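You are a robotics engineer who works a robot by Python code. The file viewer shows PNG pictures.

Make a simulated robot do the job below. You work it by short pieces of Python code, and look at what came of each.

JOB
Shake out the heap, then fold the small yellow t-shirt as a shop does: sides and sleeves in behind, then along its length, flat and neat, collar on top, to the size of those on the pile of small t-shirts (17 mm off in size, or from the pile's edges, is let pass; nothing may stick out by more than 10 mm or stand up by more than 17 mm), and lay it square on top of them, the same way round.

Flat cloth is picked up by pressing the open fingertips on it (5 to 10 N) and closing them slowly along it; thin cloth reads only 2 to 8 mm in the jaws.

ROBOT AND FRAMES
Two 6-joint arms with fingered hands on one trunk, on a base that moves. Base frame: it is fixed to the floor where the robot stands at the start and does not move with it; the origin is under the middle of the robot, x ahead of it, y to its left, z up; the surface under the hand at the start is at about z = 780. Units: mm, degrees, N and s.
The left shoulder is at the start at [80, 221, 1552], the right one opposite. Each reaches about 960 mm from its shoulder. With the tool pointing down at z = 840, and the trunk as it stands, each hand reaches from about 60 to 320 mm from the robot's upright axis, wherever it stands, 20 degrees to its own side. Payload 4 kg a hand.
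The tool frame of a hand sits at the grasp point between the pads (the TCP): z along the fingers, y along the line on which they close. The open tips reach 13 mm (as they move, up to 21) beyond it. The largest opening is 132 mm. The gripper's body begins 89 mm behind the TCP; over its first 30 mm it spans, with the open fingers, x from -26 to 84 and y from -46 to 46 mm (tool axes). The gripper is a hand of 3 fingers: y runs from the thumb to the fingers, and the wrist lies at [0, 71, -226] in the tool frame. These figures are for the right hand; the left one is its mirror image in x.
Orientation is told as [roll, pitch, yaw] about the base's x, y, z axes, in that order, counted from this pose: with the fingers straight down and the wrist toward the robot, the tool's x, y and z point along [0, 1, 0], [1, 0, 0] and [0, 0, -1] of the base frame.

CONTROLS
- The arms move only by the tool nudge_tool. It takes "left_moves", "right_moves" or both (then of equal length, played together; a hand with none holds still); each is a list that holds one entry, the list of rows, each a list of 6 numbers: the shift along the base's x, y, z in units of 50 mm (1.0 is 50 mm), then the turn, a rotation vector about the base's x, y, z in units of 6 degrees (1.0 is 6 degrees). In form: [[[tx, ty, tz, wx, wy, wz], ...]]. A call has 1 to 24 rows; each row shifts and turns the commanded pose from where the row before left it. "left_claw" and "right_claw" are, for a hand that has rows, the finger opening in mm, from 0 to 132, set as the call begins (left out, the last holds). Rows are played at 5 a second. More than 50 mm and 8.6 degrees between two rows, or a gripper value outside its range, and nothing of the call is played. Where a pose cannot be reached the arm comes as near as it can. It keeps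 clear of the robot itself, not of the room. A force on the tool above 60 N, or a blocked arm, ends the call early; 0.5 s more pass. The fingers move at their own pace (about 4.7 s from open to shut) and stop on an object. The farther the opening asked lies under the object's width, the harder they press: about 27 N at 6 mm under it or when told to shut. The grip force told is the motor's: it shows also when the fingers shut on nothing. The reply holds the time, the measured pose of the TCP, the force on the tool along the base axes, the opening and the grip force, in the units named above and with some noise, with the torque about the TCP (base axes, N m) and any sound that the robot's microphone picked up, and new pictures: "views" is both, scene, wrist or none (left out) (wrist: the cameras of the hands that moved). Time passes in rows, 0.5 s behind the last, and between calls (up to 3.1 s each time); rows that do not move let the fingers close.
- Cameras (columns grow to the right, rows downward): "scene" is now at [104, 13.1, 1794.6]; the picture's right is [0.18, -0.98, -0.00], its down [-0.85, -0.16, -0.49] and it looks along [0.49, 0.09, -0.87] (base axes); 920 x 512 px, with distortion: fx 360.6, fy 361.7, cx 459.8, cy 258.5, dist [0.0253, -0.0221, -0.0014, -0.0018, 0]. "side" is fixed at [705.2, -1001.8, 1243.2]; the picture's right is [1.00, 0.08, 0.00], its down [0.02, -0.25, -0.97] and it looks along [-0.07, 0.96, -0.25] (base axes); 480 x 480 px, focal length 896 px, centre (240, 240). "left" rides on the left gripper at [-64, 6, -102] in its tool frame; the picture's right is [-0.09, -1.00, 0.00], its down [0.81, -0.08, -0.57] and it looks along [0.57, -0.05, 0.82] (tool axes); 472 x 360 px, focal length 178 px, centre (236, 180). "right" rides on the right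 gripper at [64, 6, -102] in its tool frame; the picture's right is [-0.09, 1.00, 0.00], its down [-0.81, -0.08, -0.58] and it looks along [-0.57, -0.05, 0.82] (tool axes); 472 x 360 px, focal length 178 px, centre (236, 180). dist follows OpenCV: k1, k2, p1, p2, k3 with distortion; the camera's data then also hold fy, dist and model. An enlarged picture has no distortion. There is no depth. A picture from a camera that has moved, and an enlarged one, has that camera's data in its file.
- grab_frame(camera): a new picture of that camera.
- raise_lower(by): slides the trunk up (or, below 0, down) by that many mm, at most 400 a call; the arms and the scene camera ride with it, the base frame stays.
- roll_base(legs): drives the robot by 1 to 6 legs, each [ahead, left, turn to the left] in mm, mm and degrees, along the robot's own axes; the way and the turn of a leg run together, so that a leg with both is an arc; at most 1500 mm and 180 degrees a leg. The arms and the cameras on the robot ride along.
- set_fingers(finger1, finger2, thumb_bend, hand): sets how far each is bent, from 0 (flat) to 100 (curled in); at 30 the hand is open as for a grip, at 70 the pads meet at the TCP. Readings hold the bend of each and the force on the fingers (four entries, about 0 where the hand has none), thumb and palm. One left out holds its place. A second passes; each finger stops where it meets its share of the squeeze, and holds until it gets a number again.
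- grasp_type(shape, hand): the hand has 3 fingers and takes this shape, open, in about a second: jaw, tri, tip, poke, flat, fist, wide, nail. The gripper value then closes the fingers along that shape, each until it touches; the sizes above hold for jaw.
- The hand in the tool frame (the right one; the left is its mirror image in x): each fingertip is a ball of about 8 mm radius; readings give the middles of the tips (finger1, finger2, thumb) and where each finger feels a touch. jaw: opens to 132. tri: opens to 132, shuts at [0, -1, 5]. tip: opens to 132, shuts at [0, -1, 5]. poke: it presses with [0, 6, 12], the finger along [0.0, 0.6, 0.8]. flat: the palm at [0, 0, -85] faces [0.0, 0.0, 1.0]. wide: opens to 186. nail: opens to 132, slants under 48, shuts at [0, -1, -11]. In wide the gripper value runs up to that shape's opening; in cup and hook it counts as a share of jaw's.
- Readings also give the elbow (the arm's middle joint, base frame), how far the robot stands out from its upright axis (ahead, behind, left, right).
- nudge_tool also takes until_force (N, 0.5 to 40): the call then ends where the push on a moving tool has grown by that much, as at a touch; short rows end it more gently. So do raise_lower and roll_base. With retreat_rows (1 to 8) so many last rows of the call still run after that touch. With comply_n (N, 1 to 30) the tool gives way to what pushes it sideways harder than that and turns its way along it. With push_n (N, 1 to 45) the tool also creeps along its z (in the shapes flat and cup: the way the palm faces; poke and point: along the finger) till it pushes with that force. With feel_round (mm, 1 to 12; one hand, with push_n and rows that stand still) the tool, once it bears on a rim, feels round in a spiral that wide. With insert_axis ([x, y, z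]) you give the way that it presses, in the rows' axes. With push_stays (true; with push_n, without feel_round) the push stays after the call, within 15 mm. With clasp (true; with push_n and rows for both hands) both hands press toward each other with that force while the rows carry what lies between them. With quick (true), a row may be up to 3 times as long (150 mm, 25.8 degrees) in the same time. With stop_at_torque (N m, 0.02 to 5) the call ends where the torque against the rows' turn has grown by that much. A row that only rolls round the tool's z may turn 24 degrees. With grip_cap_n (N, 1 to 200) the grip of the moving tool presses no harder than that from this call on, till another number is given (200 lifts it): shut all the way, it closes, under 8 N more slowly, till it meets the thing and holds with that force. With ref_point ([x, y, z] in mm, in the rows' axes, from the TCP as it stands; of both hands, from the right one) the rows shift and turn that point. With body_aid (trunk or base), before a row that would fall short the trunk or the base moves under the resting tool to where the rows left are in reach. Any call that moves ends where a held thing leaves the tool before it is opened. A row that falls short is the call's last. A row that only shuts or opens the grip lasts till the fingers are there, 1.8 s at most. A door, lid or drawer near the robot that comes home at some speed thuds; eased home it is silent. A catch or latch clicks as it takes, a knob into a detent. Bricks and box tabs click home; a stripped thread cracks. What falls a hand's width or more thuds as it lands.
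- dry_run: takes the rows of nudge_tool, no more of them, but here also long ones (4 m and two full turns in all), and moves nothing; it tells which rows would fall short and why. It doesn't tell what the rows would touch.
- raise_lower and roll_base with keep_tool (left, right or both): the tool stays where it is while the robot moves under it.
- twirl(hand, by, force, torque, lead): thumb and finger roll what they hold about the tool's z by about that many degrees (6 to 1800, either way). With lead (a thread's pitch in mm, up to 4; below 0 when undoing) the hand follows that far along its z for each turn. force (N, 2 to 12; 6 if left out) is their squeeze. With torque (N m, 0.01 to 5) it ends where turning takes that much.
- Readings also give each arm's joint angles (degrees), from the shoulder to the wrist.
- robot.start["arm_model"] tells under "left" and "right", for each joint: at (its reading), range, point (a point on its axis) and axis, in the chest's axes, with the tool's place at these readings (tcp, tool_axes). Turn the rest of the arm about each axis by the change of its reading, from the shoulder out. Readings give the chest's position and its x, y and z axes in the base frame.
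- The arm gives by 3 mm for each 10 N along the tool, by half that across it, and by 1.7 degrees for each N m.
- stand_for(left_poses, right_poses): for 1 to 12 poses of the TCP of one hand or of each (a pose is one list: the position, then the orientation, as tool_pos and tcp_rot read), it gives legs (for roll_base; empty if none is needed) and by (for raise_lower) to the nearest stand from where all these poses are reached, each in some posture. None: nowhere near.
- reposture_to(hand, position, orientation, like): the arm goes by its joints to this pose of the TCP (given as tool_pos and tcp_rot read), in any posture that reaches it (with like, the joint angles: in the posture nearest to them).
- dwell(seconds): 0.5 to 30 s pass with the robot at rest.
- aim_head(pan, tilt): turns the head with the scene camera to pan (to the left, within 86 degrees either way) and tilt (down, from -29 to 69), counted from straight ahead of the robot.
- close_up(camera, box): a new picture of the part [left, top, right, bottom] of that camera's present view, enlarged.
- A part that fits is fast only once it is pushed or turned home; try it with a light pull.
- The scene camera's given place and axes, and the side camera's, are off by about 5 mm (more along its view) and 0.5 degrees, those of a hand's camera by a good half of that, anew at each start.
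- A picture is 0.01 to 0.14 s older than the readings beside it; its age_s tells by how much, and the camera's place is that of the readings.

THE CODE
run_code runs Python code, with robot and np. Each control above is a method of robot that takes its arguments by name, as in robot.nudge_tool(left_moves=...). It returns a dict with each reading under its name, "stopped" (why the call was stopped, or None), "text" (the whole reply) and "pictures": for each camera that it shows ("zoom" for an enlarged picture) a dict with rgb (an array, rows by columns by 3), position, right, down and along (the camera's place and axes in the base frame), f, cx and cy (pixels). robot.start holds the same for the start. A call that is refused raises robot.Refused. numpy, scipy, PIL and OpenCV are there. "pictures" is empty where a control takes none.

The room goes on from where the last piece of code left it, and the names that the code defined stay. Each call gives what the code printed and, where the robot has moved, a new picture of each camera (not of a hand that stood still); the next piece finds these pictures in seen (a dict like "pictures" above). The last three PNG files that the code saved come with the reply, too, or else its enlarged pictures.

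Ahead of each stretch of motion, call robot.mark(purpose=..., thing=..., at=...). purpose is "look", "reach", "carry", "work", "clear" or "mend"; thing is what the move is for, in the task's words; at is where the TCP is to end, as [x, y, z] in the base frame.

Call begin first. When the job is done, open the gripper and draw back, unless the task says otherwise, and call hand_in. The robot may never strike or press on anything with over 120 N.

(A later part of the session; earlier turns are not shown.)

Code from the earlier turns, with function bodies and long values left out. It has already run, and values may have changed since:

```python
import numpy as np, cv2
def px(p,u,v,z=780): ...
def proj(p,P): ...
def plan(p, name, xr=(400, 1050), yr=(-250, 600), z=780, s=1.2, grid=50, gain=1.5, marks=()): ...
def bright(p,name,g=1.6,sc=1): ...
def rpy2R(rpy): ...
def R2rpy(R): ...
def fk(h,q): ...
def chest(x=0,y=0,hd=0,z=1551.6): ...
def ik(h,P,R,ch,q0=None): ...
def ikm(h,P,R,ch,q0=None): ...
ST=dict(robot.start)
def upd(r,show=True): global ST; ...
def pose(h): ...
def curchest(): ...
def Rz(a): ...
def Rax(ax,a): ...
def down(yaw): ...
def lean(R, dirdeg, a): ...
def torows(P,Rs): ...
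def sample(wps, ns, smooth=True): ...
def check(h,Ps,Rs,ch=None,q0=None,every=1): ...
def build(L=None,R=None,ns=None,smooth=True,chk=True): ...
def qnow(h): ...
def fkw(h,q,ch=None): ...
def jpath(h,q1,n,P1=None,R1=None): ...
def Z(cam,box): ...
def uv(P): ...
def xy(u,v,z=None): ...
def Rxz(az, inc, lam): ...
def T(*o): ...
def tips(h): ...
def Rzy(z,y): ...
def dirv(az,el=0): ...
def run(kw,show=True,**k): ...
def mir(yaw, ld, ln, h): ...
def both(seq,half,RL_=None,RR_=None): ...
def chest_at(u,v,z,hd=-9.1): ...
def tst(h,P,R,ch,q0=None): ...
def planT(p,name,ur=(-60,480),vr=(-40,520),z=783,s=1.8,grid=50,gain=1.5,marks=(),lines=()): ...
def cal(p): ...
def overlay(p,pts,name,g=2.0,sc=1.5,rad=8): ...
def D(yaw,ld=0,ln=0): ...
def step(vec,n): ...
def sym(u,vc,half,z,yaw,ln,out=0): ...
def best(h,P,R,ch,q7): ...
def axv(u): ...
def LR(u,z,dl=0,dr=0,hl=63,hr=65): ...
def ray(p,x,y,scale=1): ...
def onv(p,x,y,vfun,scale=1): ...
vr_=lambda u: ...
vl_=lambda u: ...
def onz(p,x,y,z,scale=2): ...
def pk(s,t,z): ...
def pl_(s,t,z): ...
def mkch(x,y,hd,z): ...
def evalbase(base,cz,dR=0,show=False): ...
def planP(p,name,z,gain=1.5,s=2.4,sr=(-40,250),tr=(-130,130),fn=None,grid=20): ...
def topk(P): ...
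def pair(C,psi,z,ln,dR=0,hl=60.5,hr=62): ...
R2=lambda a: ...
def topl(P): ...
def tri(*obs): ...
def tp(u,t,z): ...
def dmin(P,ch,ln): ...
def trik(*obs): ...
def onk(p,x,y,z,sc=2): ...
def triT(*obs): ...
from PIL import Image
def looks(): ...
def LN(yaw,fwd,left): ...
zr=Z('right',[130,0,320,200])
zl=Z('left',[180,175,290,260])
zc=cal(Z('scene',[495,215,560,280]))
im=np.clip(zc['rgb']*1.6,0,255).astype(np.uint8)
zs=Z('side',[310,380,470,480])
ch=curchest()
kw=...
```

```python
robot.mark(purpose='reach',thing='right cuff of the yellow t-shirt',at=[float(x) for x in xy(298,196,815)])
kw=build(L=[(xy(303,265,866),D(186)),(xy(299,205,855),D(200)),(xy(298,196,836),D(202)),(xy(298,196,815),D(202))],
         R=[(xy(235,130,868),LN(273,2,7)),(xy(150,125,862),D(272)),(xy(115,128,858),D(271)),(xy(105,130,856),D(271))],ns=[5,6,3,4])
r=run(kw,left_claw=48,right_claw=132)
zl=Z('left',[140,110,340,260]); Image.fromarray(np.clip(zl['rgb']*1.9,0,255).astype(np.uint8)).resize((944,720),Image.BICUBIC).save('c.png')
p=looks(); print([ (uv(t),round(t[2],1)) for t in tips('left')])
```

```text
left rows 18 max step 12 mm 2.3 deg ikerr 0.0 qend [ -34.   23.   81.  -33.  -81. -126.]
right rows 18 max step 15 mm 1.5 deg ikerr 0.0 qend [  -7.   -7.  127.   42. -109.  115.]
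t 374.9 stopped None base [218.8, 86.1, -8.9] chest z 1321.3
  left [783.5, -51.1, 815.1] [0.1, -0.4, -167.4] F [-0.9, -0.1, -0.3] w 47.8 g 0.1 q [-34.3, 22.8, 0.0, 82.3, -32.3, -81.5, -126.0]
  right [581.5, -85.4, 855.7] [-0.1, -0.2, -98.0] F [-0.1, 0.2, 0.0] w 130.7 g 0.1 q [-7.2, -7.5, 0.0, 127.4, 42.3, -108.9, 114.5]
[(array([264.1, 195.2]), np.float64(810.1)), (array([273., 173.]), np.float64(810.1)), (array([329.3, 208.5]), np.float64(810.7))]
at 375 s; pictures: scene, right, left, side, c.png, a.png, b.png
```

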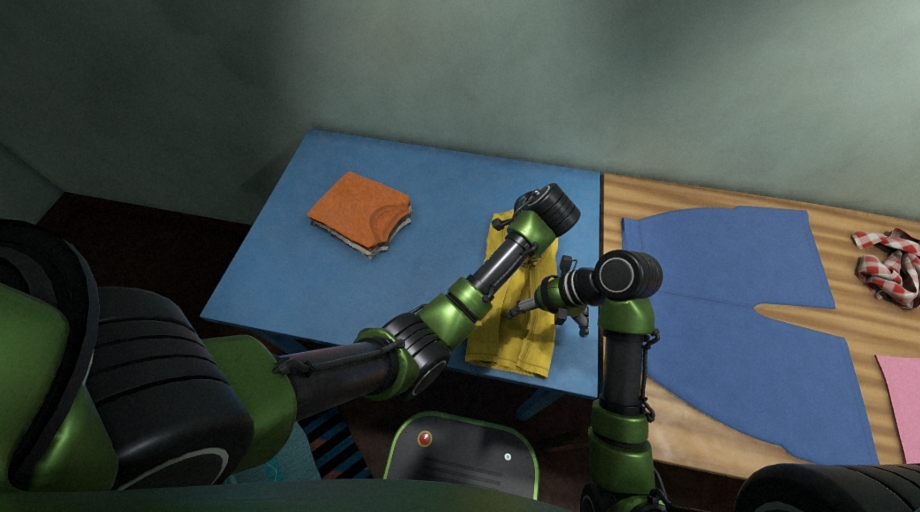

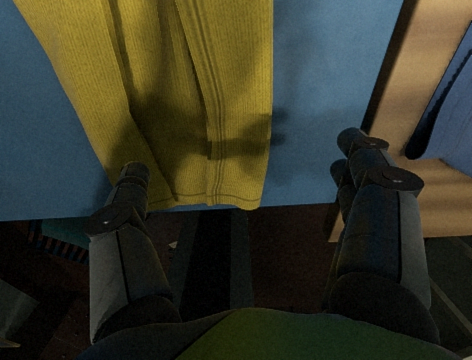

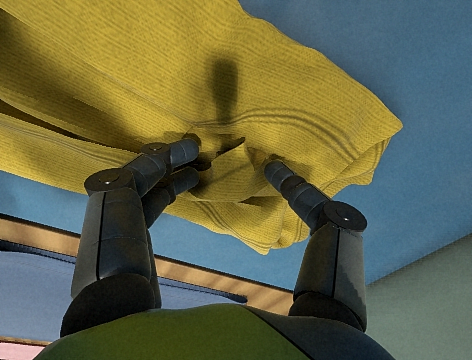

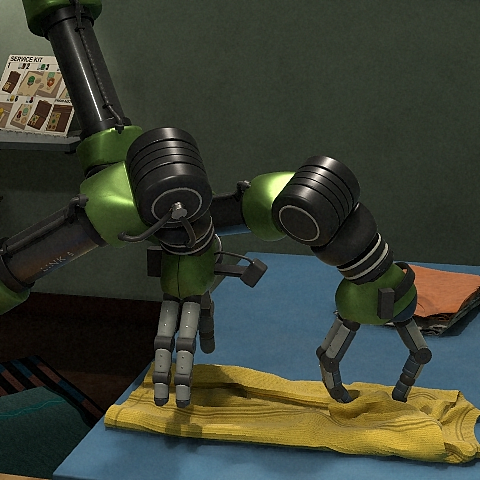

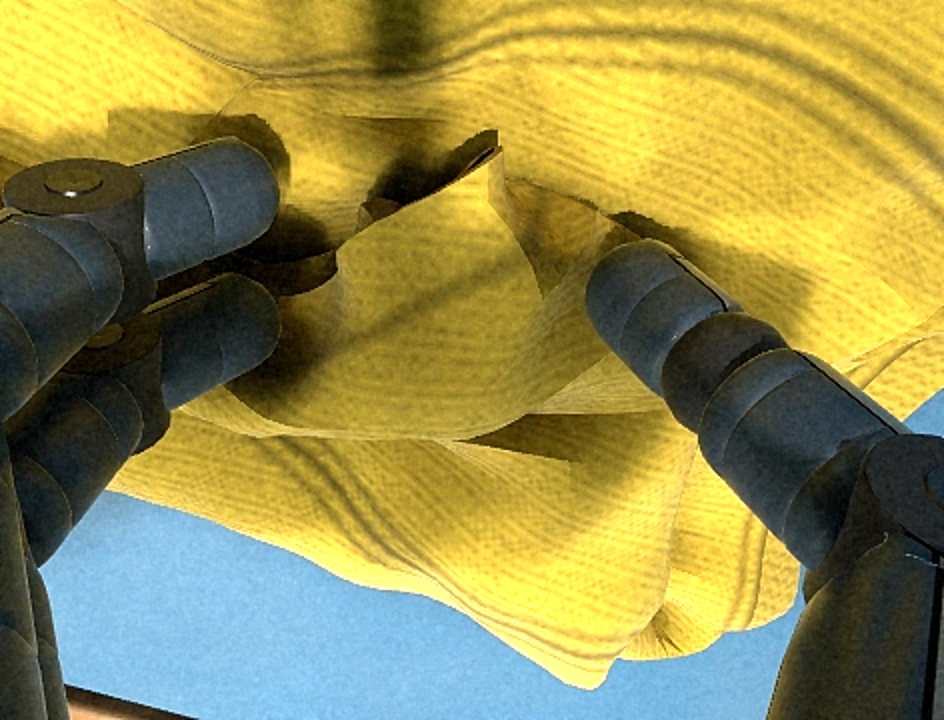

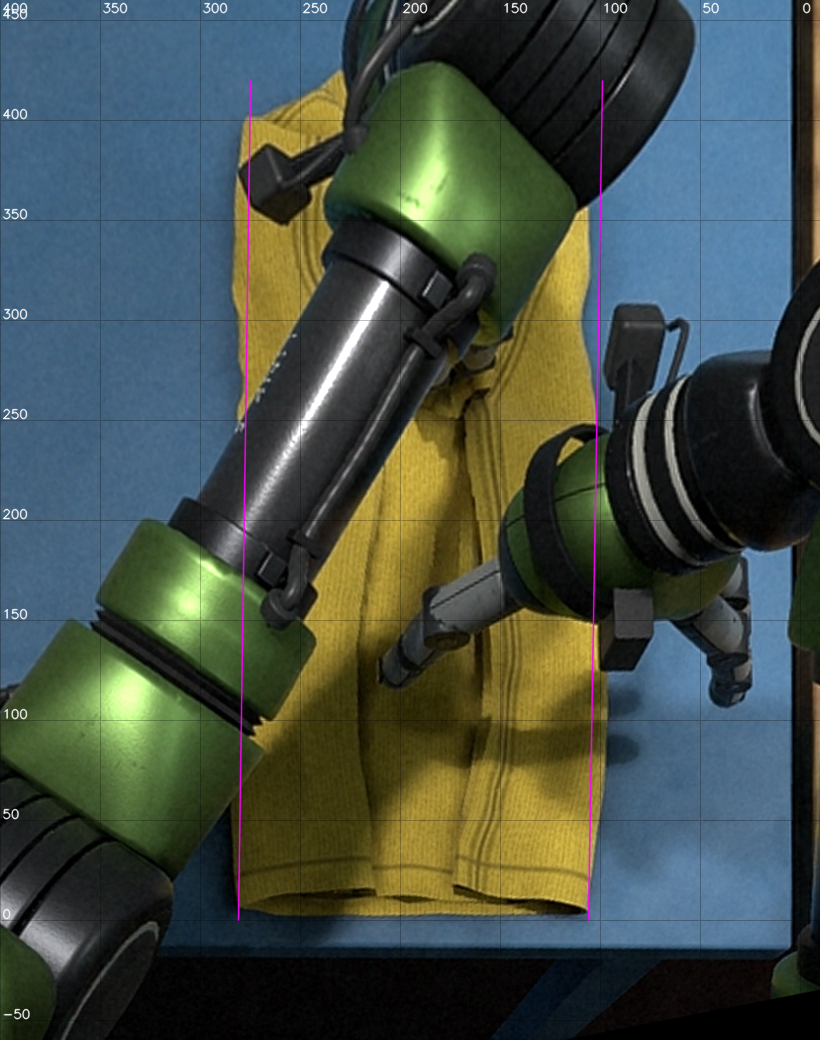

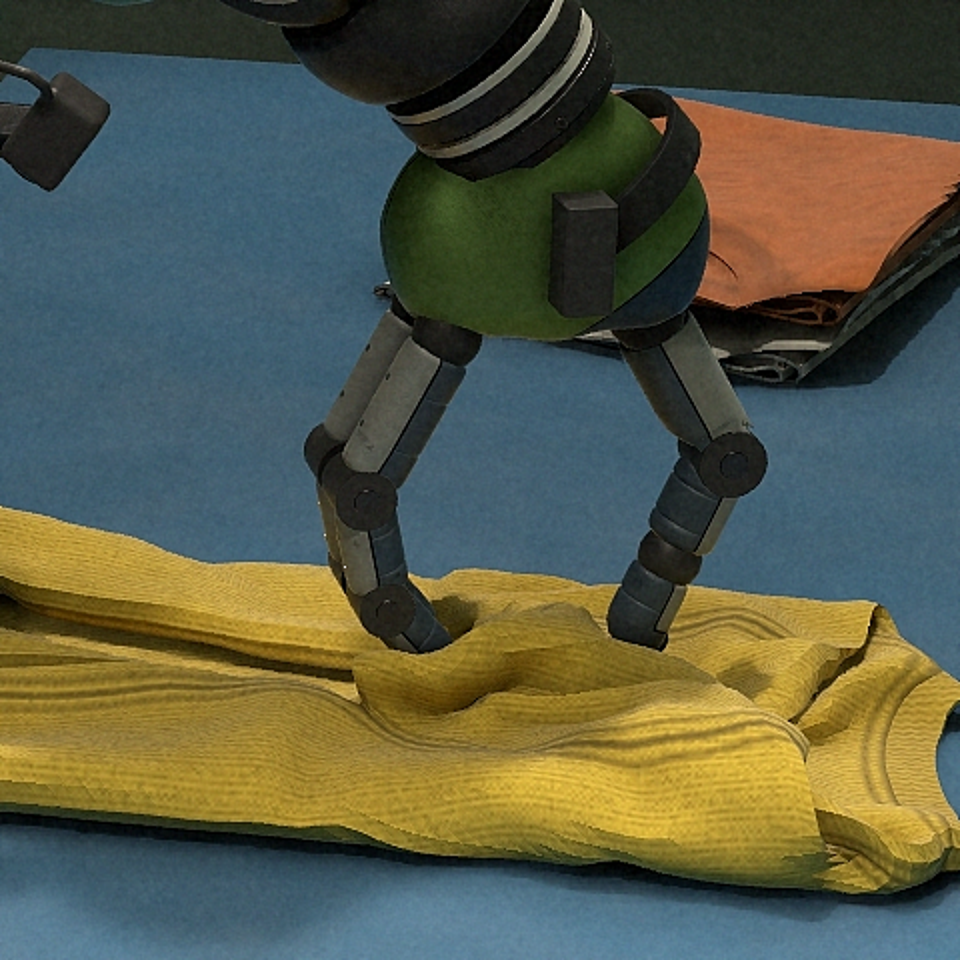

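```python
robot.mark(purpose='work',thing='right cuff of the yellow t-shirt',at=[float(x) for x in xy(304,224,824)])
kw=build(L=[(xy(299,198,814),D(202)),(xy(299,199,814),D(202))],ns=[4,7])
r=run(kw,left_claw=0); print(ST['left_fingertips'])
kw=build(L=[(xy(300,204,826),LN(200,0,4)),(xy(303,222,826),LN(194,0,12))],ns=[3,5])
r=run(kw)
zl=Z('left',[120,90,360,270]); Image.fromarray(np.clip(zl['rgb']*1.9,0,255).astype(np.uint8)).resize((944,720),Image.BICUBIC).save('c.png')
p=looks()
```

```text
left rows 11 max step 1 mm 0.1 deg ikerr 0.0 qend [ -34.   23.   81.  -32.  -81. -126.]
t 378.1 stopped None base [218.8, 86.1, -8.9] chest z 1321.3
  left [784.4, -48.8, 814.0] [0.1, 0.1, -167.4] F [-0.7, -0.2, -0.4] w 0.0 g 27.1 q [-34.2, 22.4, 0.0, 82.5, -32.6, -81.0, -125.9]
  right [581.5, -85.4, 855.7] [-0.1, -0.1, -98.0] F [0.1, 0.0, -0.2] w 130.7 g 0.0 q [-7.2, -7.5, 0.0, 127.4, 42.3, -108.9, 114.5]
[[-11.3, -1.4, 4.6], [11.9, 9.0, 5.7], [-0.4, -2.0, 4.1]]
left rows 8 max step 6 mm 2.0 deg ikerr 0.0 qend [ -35.   25.   80.  -38.  -81. -137.]
t 380.6 stopped None base [218.8, 86.1, -8.9] chest z 1321.3
  left [791.5, -26.1, 825.9] [-11.7, 2.9, -175.4] F [-0.9, -0.2, -0.3] w 0.0 g 27.3 q [-35.4, 23.9, 0.0, 80.8, -38.4, -82.1, -137.4]
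  right [581.5, -85.4, 855.7] [-0.1, -0.1, -98.0] F [-0.2, 0.1, -0.3] w 130.7 g 0.0 q [-7.2, -7.5, 0.0, 127.4, 42.3, -108.9, 114.5]
at 381 s; pictures: scene, left, side, c.png, a.png, b.png
```

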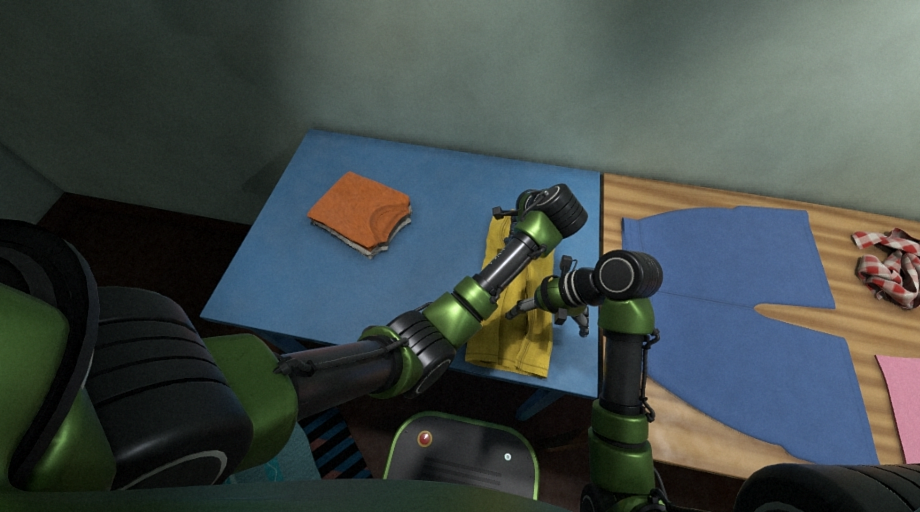

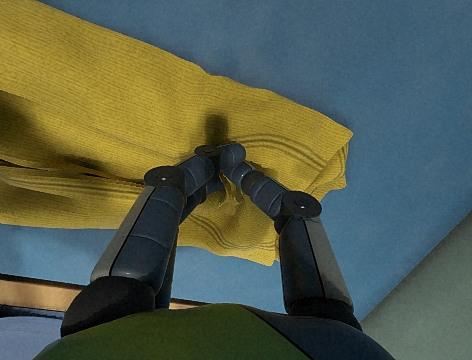

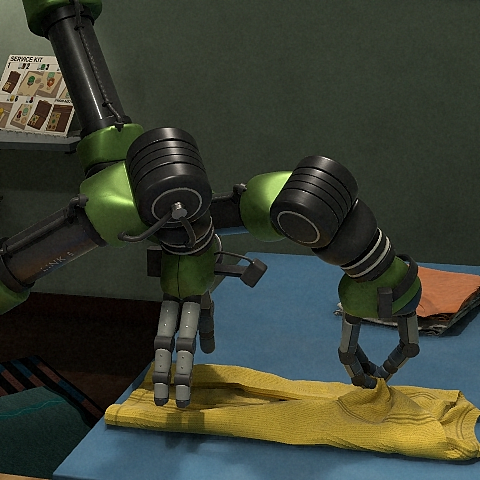

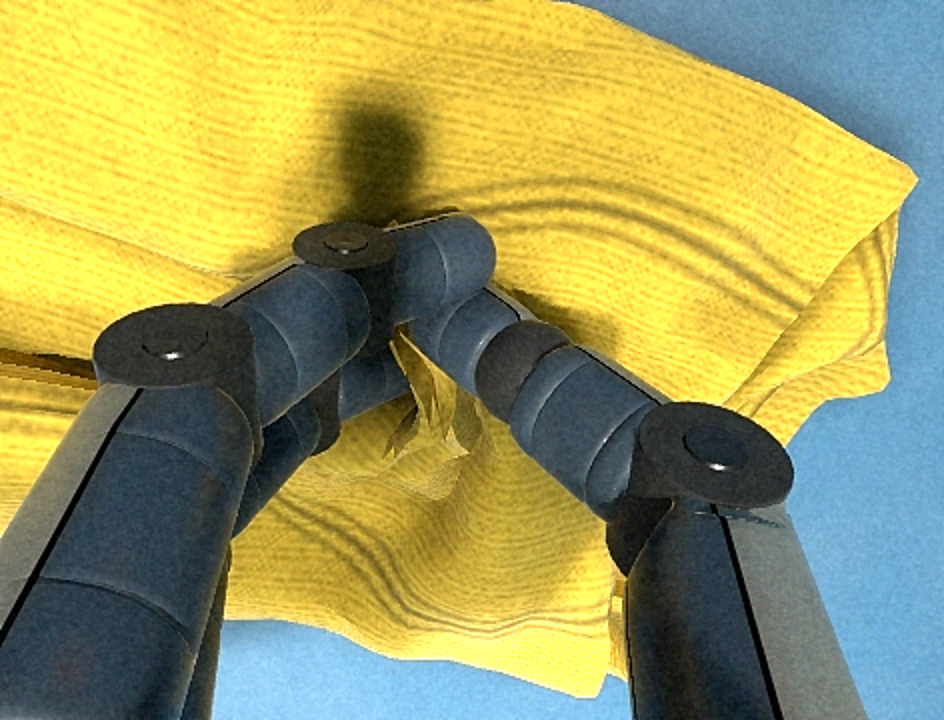

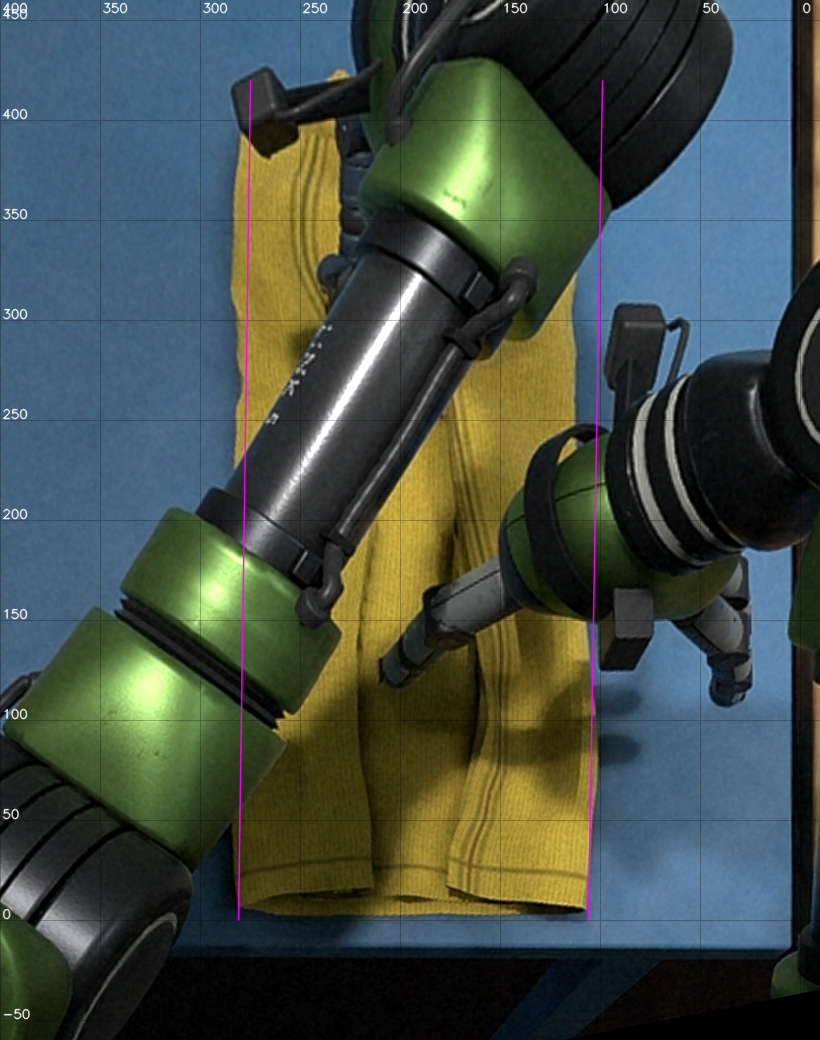

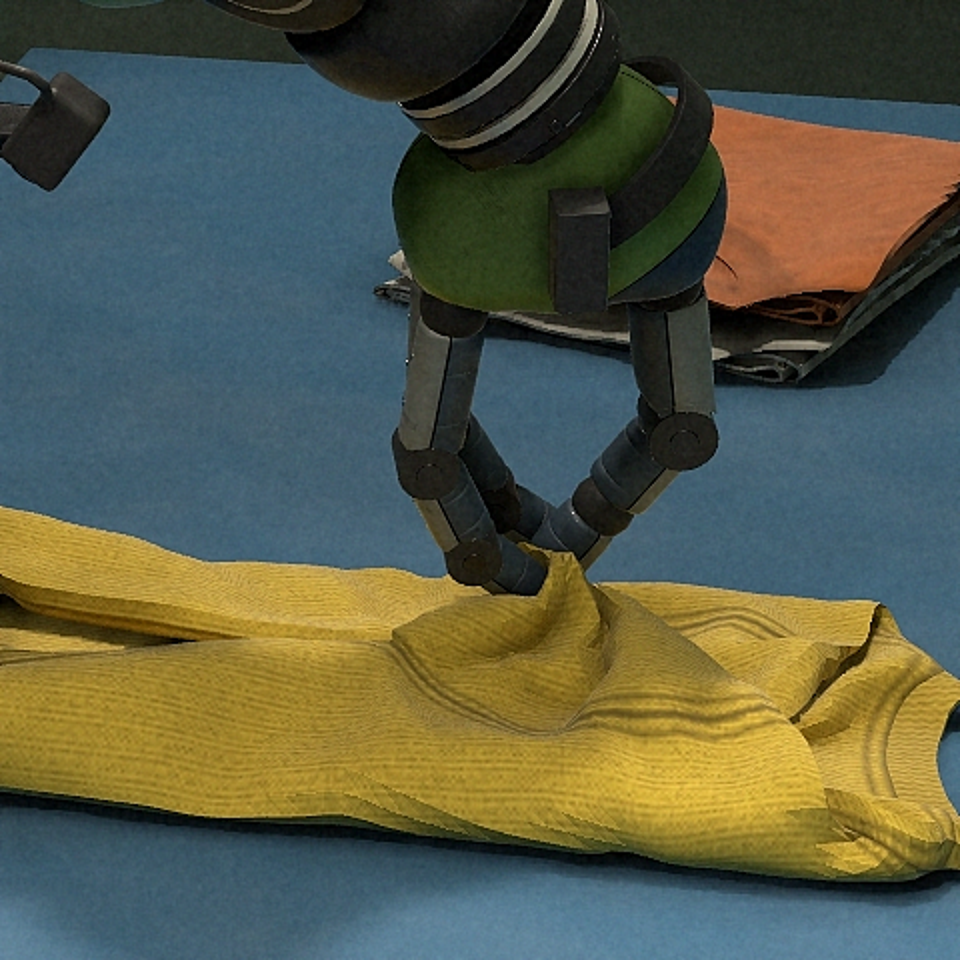

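```python
kw=build(L=[(xy(302,221,813),LN(194,0,8))],ns=[3])
r=run(kw,show=False)
robot.mark(purpose='clear',thing='right cuff of the yellow t-shirt',at=[float(x) for x in xy(290,310,868)])
kw=build(L=[(xy(301,220,812),LN(194,0,7)),(xy(300,220,812),LN(194,0,6)),(xy(299,228,838),LN(190,0,3)),(xy(290,310,868),D(178))],ns=[4,4,3,6])
r=run(kw,left_claw=54)
zl=Z('left',[100,110,380,320]); Image.fromarray(np.clip(zl['rgb']*1.7,0,255).astype(np.uint8)).resize((944,720),Image.BICUBIC).save('c.png')
p=looks()
```

```text
left rows 3 max step 4 mm 1.4 deg ikerr 0.0 qend [ -34.   23.   81.  -35.  -79. -136.]
left rows 17 max step 20 mm 2.1 deg ikerr 0.0 qend [ -20.   14.  104.  -11.  -79. -164.]
t 385.6 stopped None base [218.8, 86.1, -8.9] chest z 1321.3
  left [793.7, 63.4, 868.0] [0.1, 0.0, 168.6] F [-0.7, -0.1, -0.3] w 54.1 g 0.1 q [-19.9, 13.3, 0.0, 105.1, -11.3, -79.8, -164.4]
  right [581.5, -84.9, 855.8] [-0.1, -0.2, -98.0] F [0.2, 0.3, -0.2] w 130.7 g 0.1 q [-7.2, -7.5, 0.0, 127.4, 42.3, -108.9, 114.5]
at 386 s; pictures: scene, left, side, c.png, a.png, b.png
```

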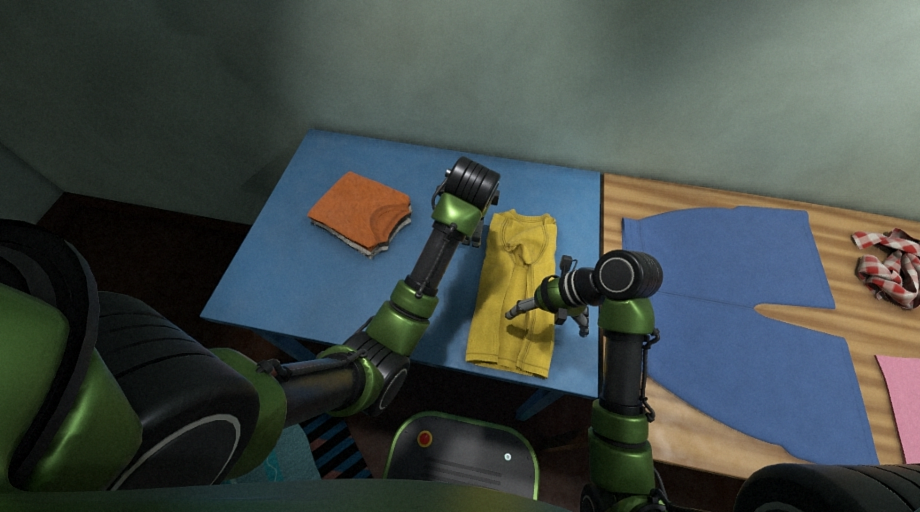

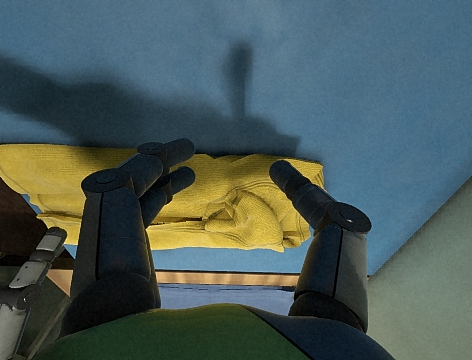

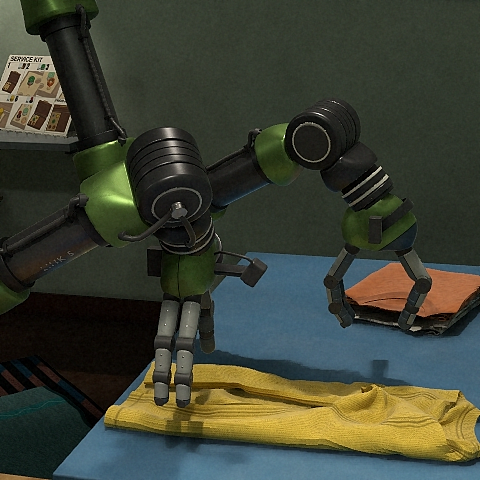

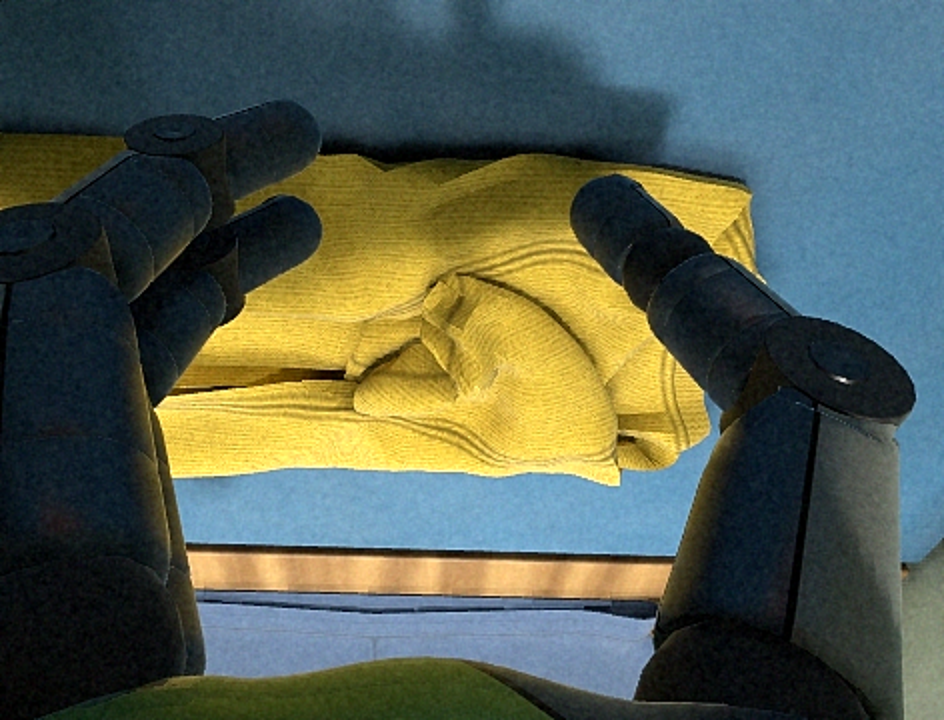

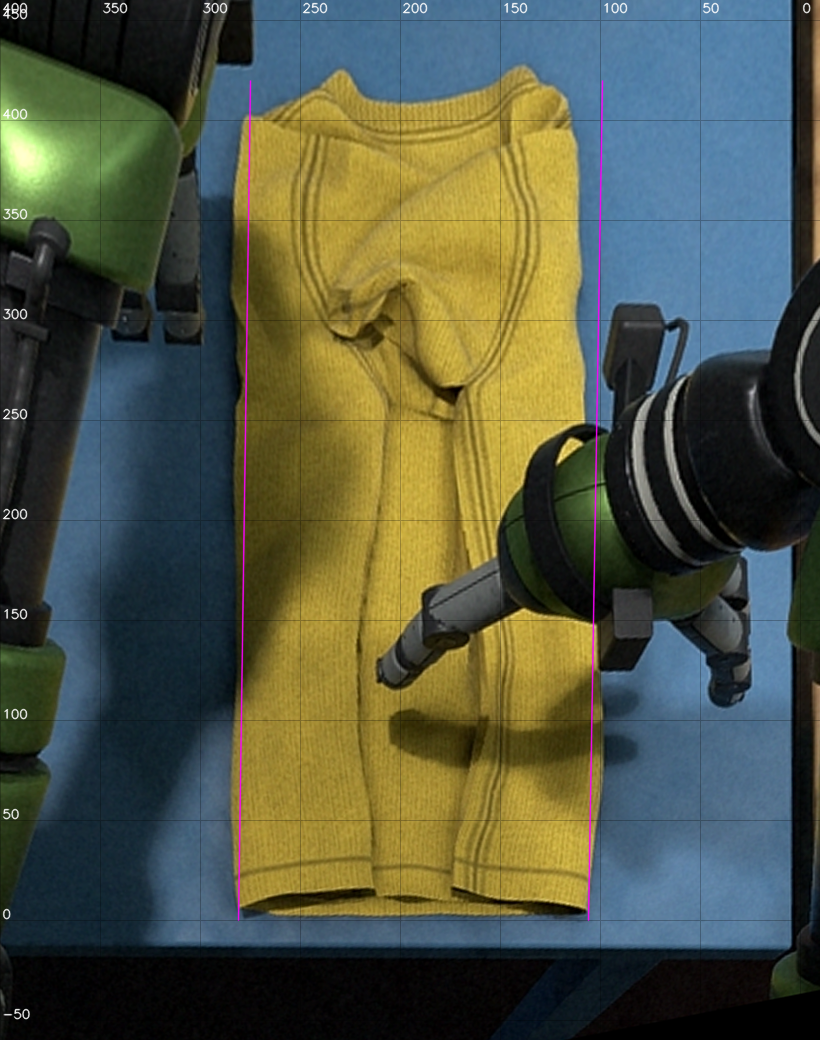

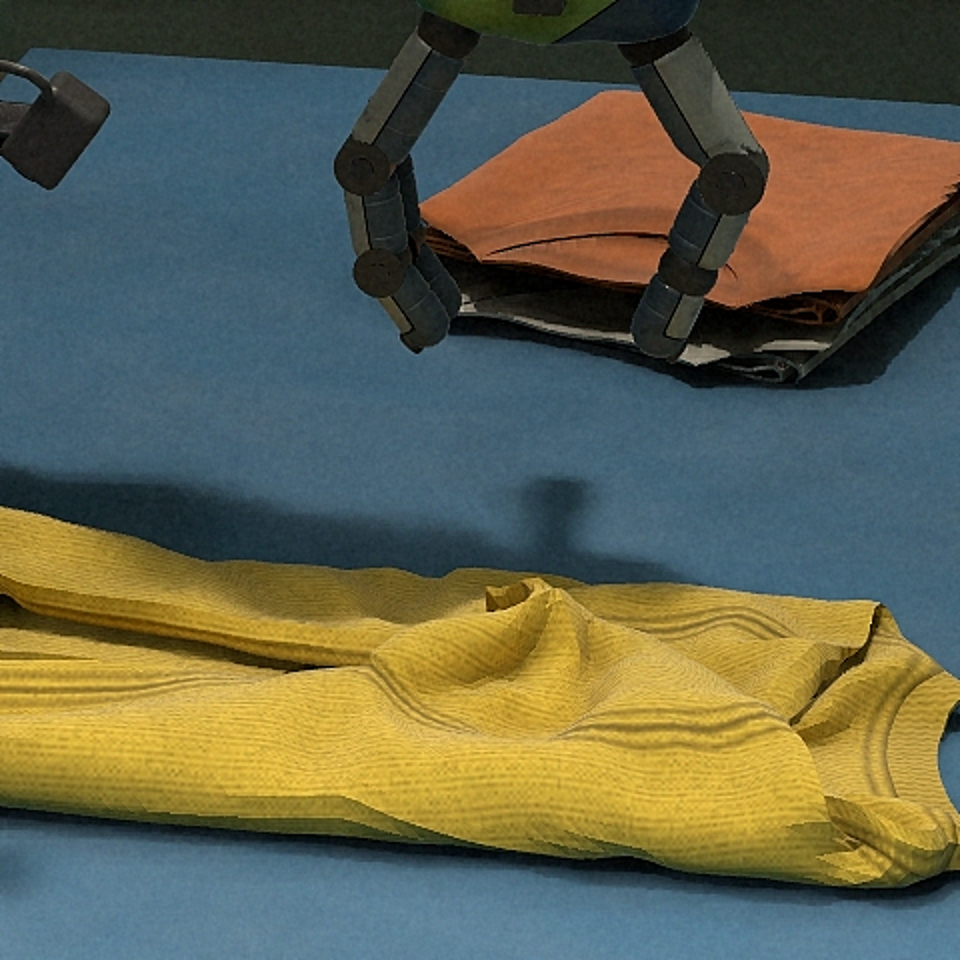

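```python
zc=cal(Z('scene',[490,220,560,275])); im=np.clip(zc['rgb']*1.5,0,255).astype(np.uint8); Image.fromarray(im).resize((im.shape[1]*3//2,im.shape[0]*3//2),Image.BICUBIC).save('a.png')
zl=Z('left',[190,180,300,260]); Image.fromarray(np.clip(zl['rgb']*1.5,0,255).astype(np.uint8)).resize((944,720),Image.BICUBIC).save('b.png')
zs=Z('side',[320,370,440,450]); Image.fromarray(np.clip(zs['rgb']*1.3,0,255).astype(np.uint8)).resize((960,960),Image.BICUBIC).save('c.png')
```

```text
at 386 s; pictures: a.png, b.png, c.png
```

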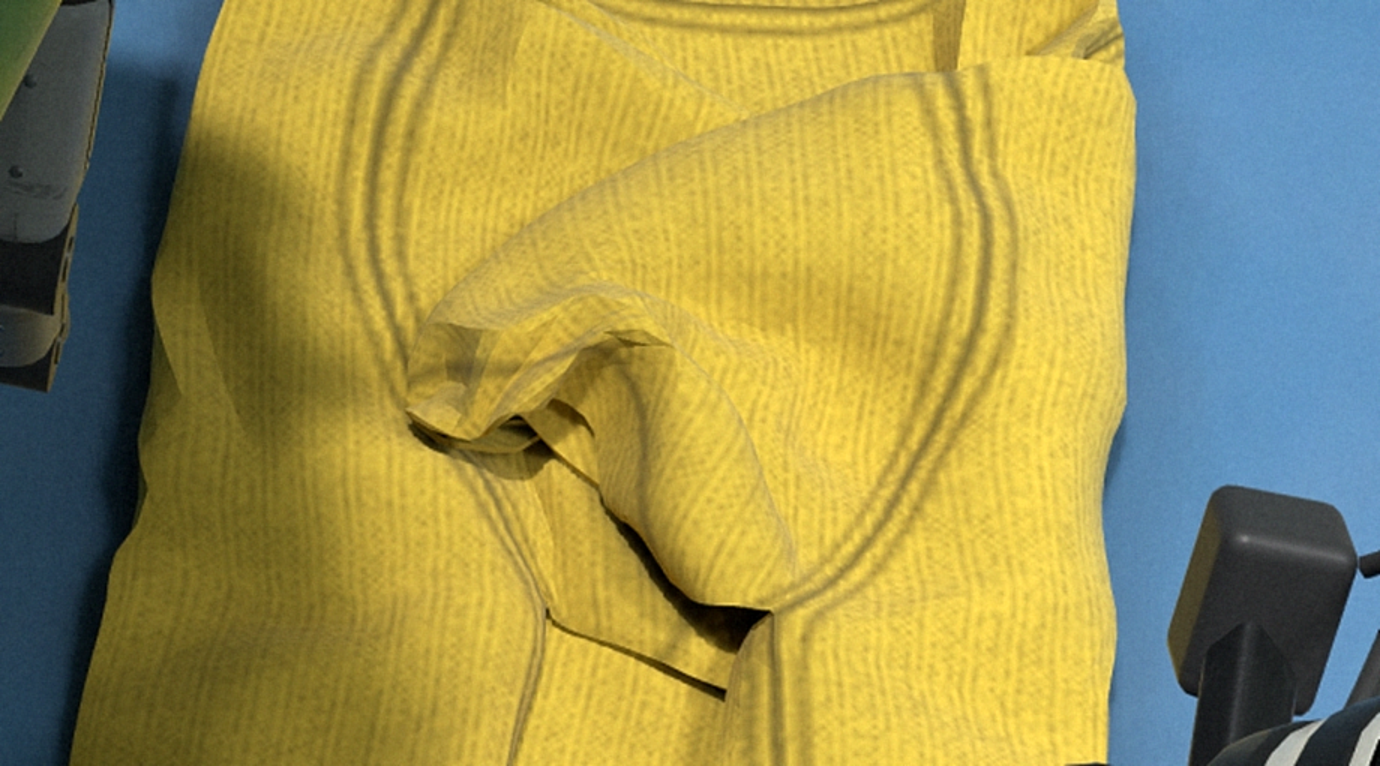

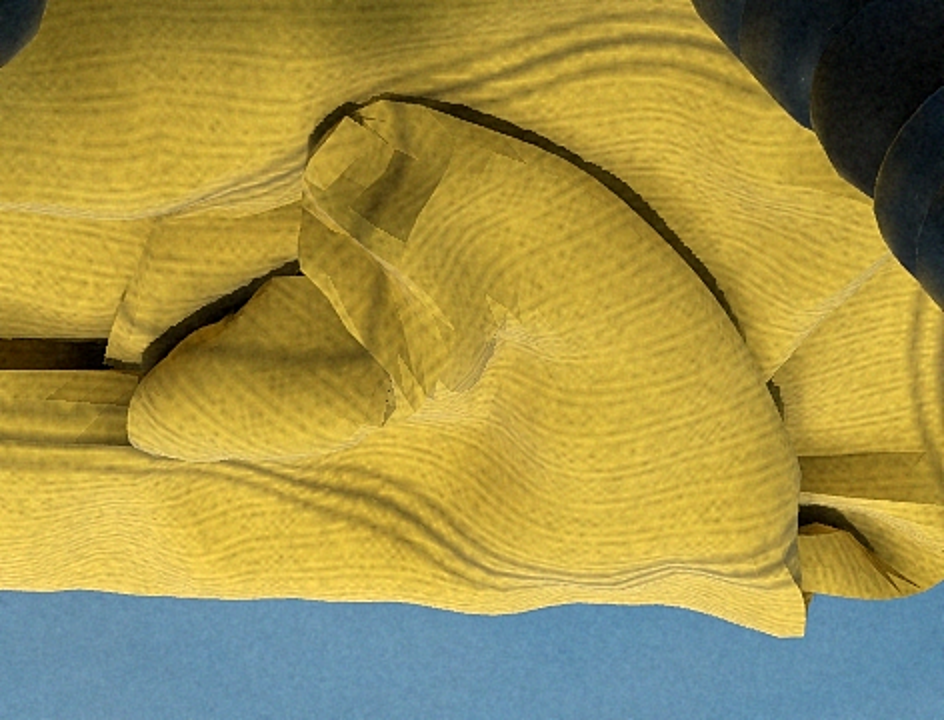

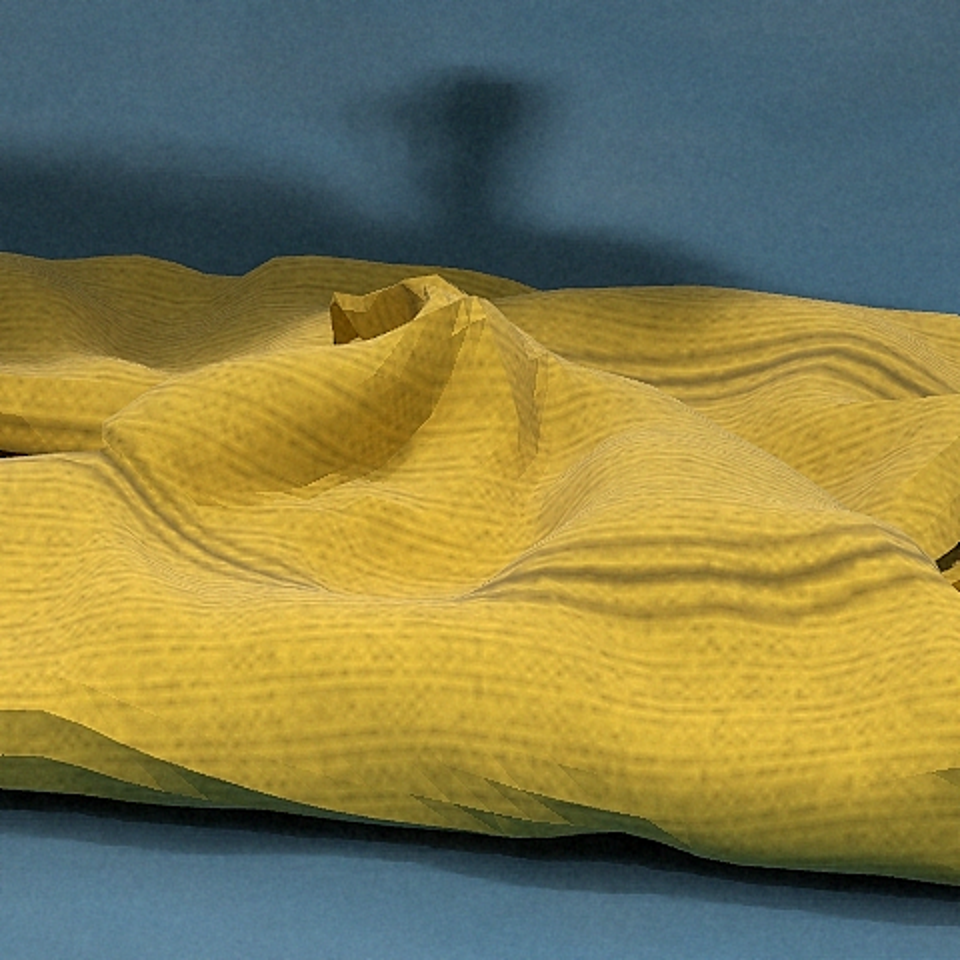

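```python
robot.mark(purpose='work',thing='right cuff of the yellow t-shirt',at=[float(x) for x in xy(302,208,804)])
kw=build(L=[(xy(298,240,866),D(186)),(xy(302,209,846),D(190)),(xy(302,208,820),D(190)),(xy(302,208,804),D(190))],ns=[5,3,3,3])
r=run(kw,left_claw=18)
zl=Z('left',[140,110,340,260]); Image.fromarray(np.clip(zl['rgb']*1.5,0,255).astype(np.uint8)).resize((944,720),Image.BICUBIC).save('a.png')
kw=build(L=[(xy(302,210,804),D(190))],ns=[10])
r=run(kw,left_claw=72)
zl=Z('left',[120,90,360,270]); Image.fromarray(np.clip(zl['rgb']*1.5,0,255).astype(np.uint8)).resize((944,720),Image.BICUBIC).save('b.png')
zs=Z('side',[300,360,460,480]); Image.fromarray(np.clip(zs['rgb']*1.3,0,255).astype(np.uint8)).resize((960,960),Image.BICUBIC).save('c.png')
```

```text
left rows 14 max step 16 mm 1.6 deg ikerr 0.0 qend [ -32.   21.   83.  -26.  -73. -138.]
t 389.1 stopped None base [218.8, 86.1, -8.9] chest z 1321.3
  left [788.6, -40.7, 803.7] [-0.4, -0.2, -179.2] F [-0.3, -0.4, -0.2] w 19.6 g 0.1 q [-32.2, 20.4, 0.0, 83.8, -26.7, -74.3, -137.8]
  right [581.5, -85.4, 855.7] [-0.1, -0.2, -98.0] F [0.1, -0.1, -0.4] w 130.7 g 0.1 q [-7.2, -7.5, 0.0, 127.4, 42.3, -108.9, 114.5]
left rows 10 max step 0 mm 0.0 deg ikerr 0.0 qend [ -32.   21.   83.  -26.  -73. -138.]
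t 391.9 stopped None base [218.8, 86.1, -8.9] chest z 1321.3
  left [788.3, -37.7, 804.0] [0.0, 0.3, -179.2] F [-0.7, -0.2, -0.4] w 71.9 g 0.0 q [-32.0, 19.7, 0.0, 84.9, -26.6, -73.9, -137.9]
  right [581.5, -85.3, 855.7] [-0.1, -0.2, -98.0] F [0.1, 0.2, -0.4] w 130.7 g 0.1 q [-7.2, -7.5, 0.0, 127.4, 42.3, -108.9, 114.5]
at 392 s; pictures: scene, left, side, a.png, b.png, c.png
```

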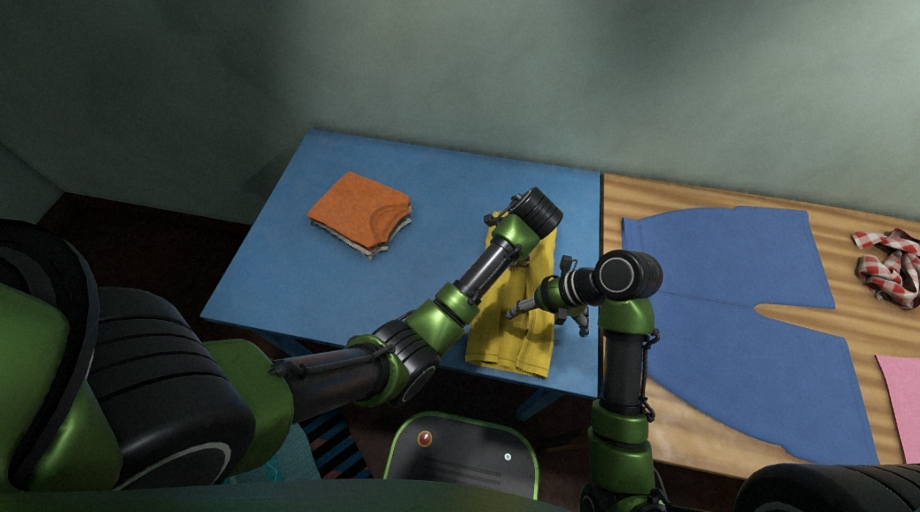

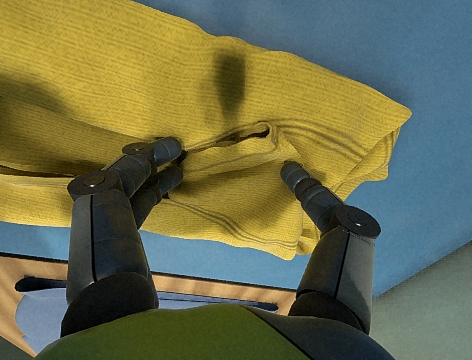

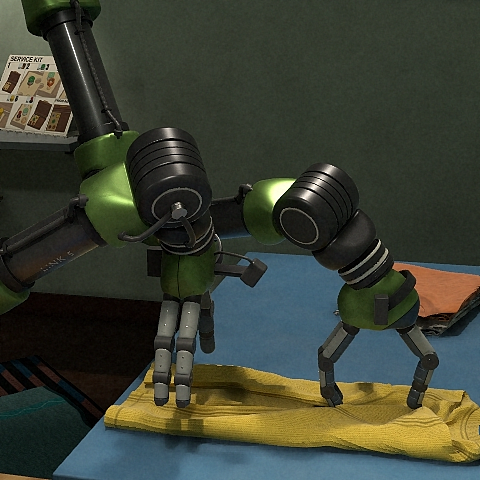

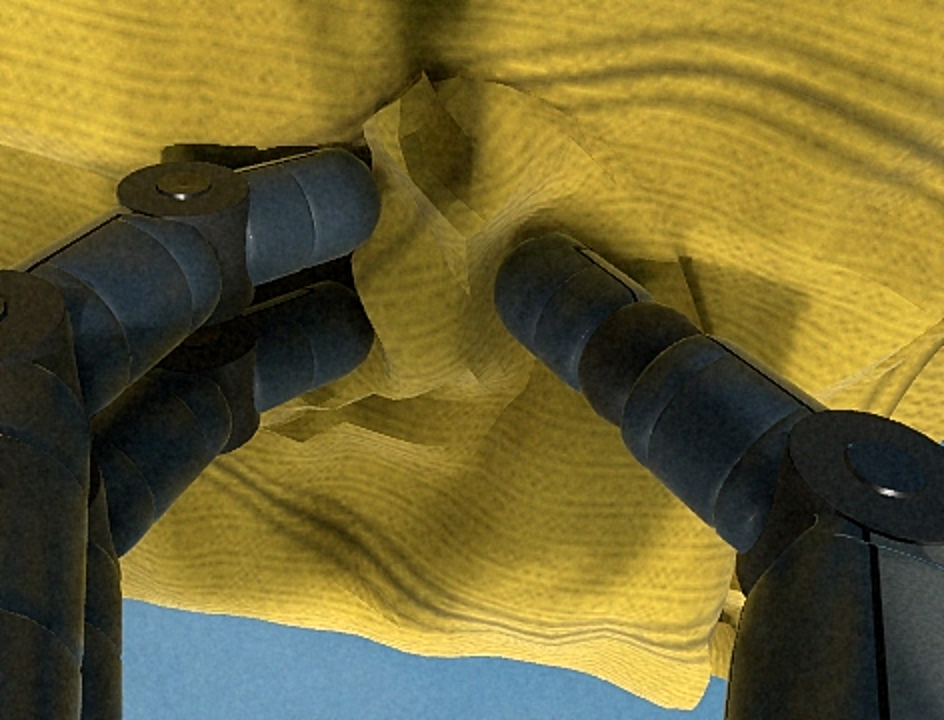

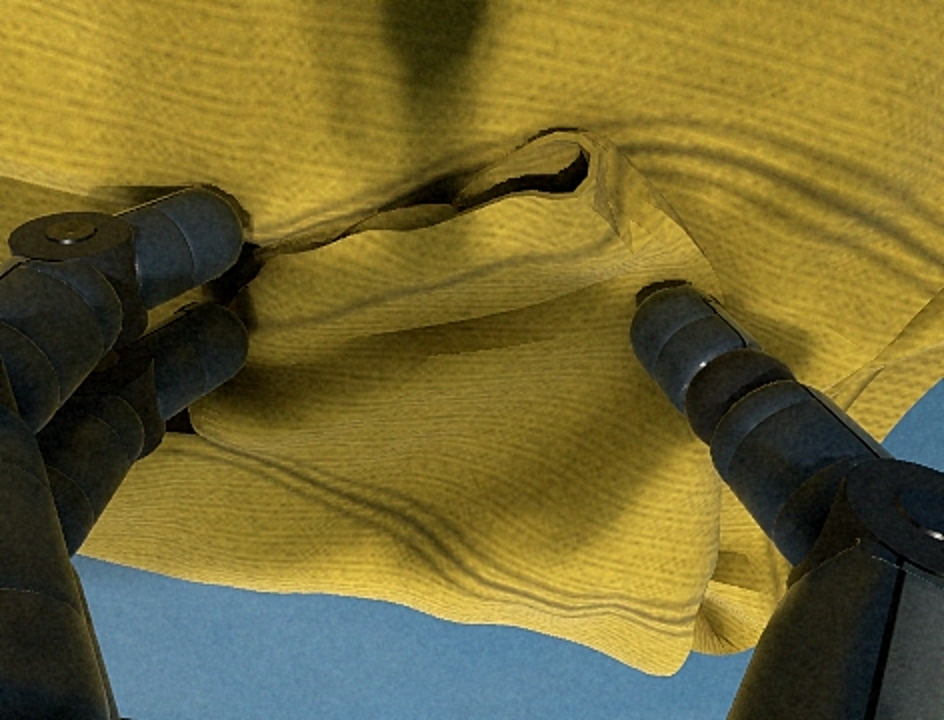

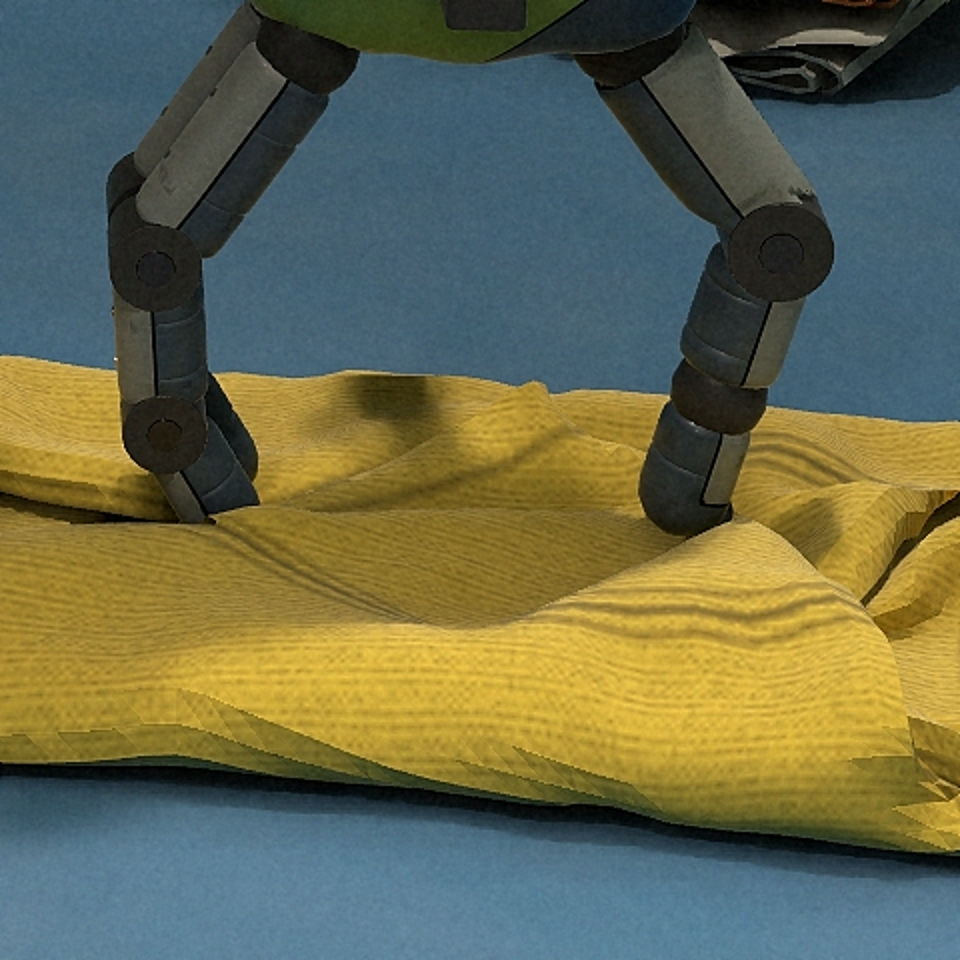

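```python
robot.mark(purpose='work',thing='side folds of the yellow t-shirt',at=[float(x) for x in xy(100,191,803)])
kw=build(L=[(xy(301,213,832),D(189)),(xy(270,300,872),D(183)),(xy(200,370,880),D(182)),(xy(170,385,880),D(182))],
         R=[(xy(105,135,855),D(271)),(xy(102,170,848),D(270)),(xy(100,191,828),D(270)),(xy(100,191,804),D(270))],ns=[3,5,4,4])
r=run(kw)
zr=robot.grab_frame(camera='right')['pictures']['right']; Image.fromarray(np.clip(zr['rgb']*1.5,0,255).astype(np.uint8)).resize((944,720),Image.BICUBIC).save('c.png')
p=looks(); print([ (uv(t),round(t[2],1)) for t in tips('right')])
```

```text
left rows 16 max step 29 mm 1.2 deg ikerr 0.0 qend [ -15.   -5.  129.  -11.  -85. -166.]
right rows 16 max step 9 mm 0.2 deg ikerr 0.0 qend [-18.  -8. 119.  38. -94. 117.]
t 395.6 stopped None base [218.8, 86.1, -8.9] chest z 1321.3
  left [687.6, 156.6, 879.7] [0.3, -0.2, 172.7] F [0.0, -0.5, -0.7] w 71.9 g 0.2 q [-14.9, -5.1, 0.0, 129.4, -10.4, -85.7, -166.2]
  right [587.0, -23.8, 804.6] [-0.3, -0.2, -99.5] F [0.1, 0.3, -0.1] w 130.7 g 0.2 q [-18.5, -8.8, 0.0, 119.6, 37.5, -94.6, 117.8]
[(array([112.6, 118.8]), np.float64(799.5)), (array([ 88.5, 117.1]), np.float64(799.5)), (array([101.2, 267. ]), np.float64(800.3))]
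at 396 s; pictures: scene, right, left, side, c.png, a.png, b.png
```

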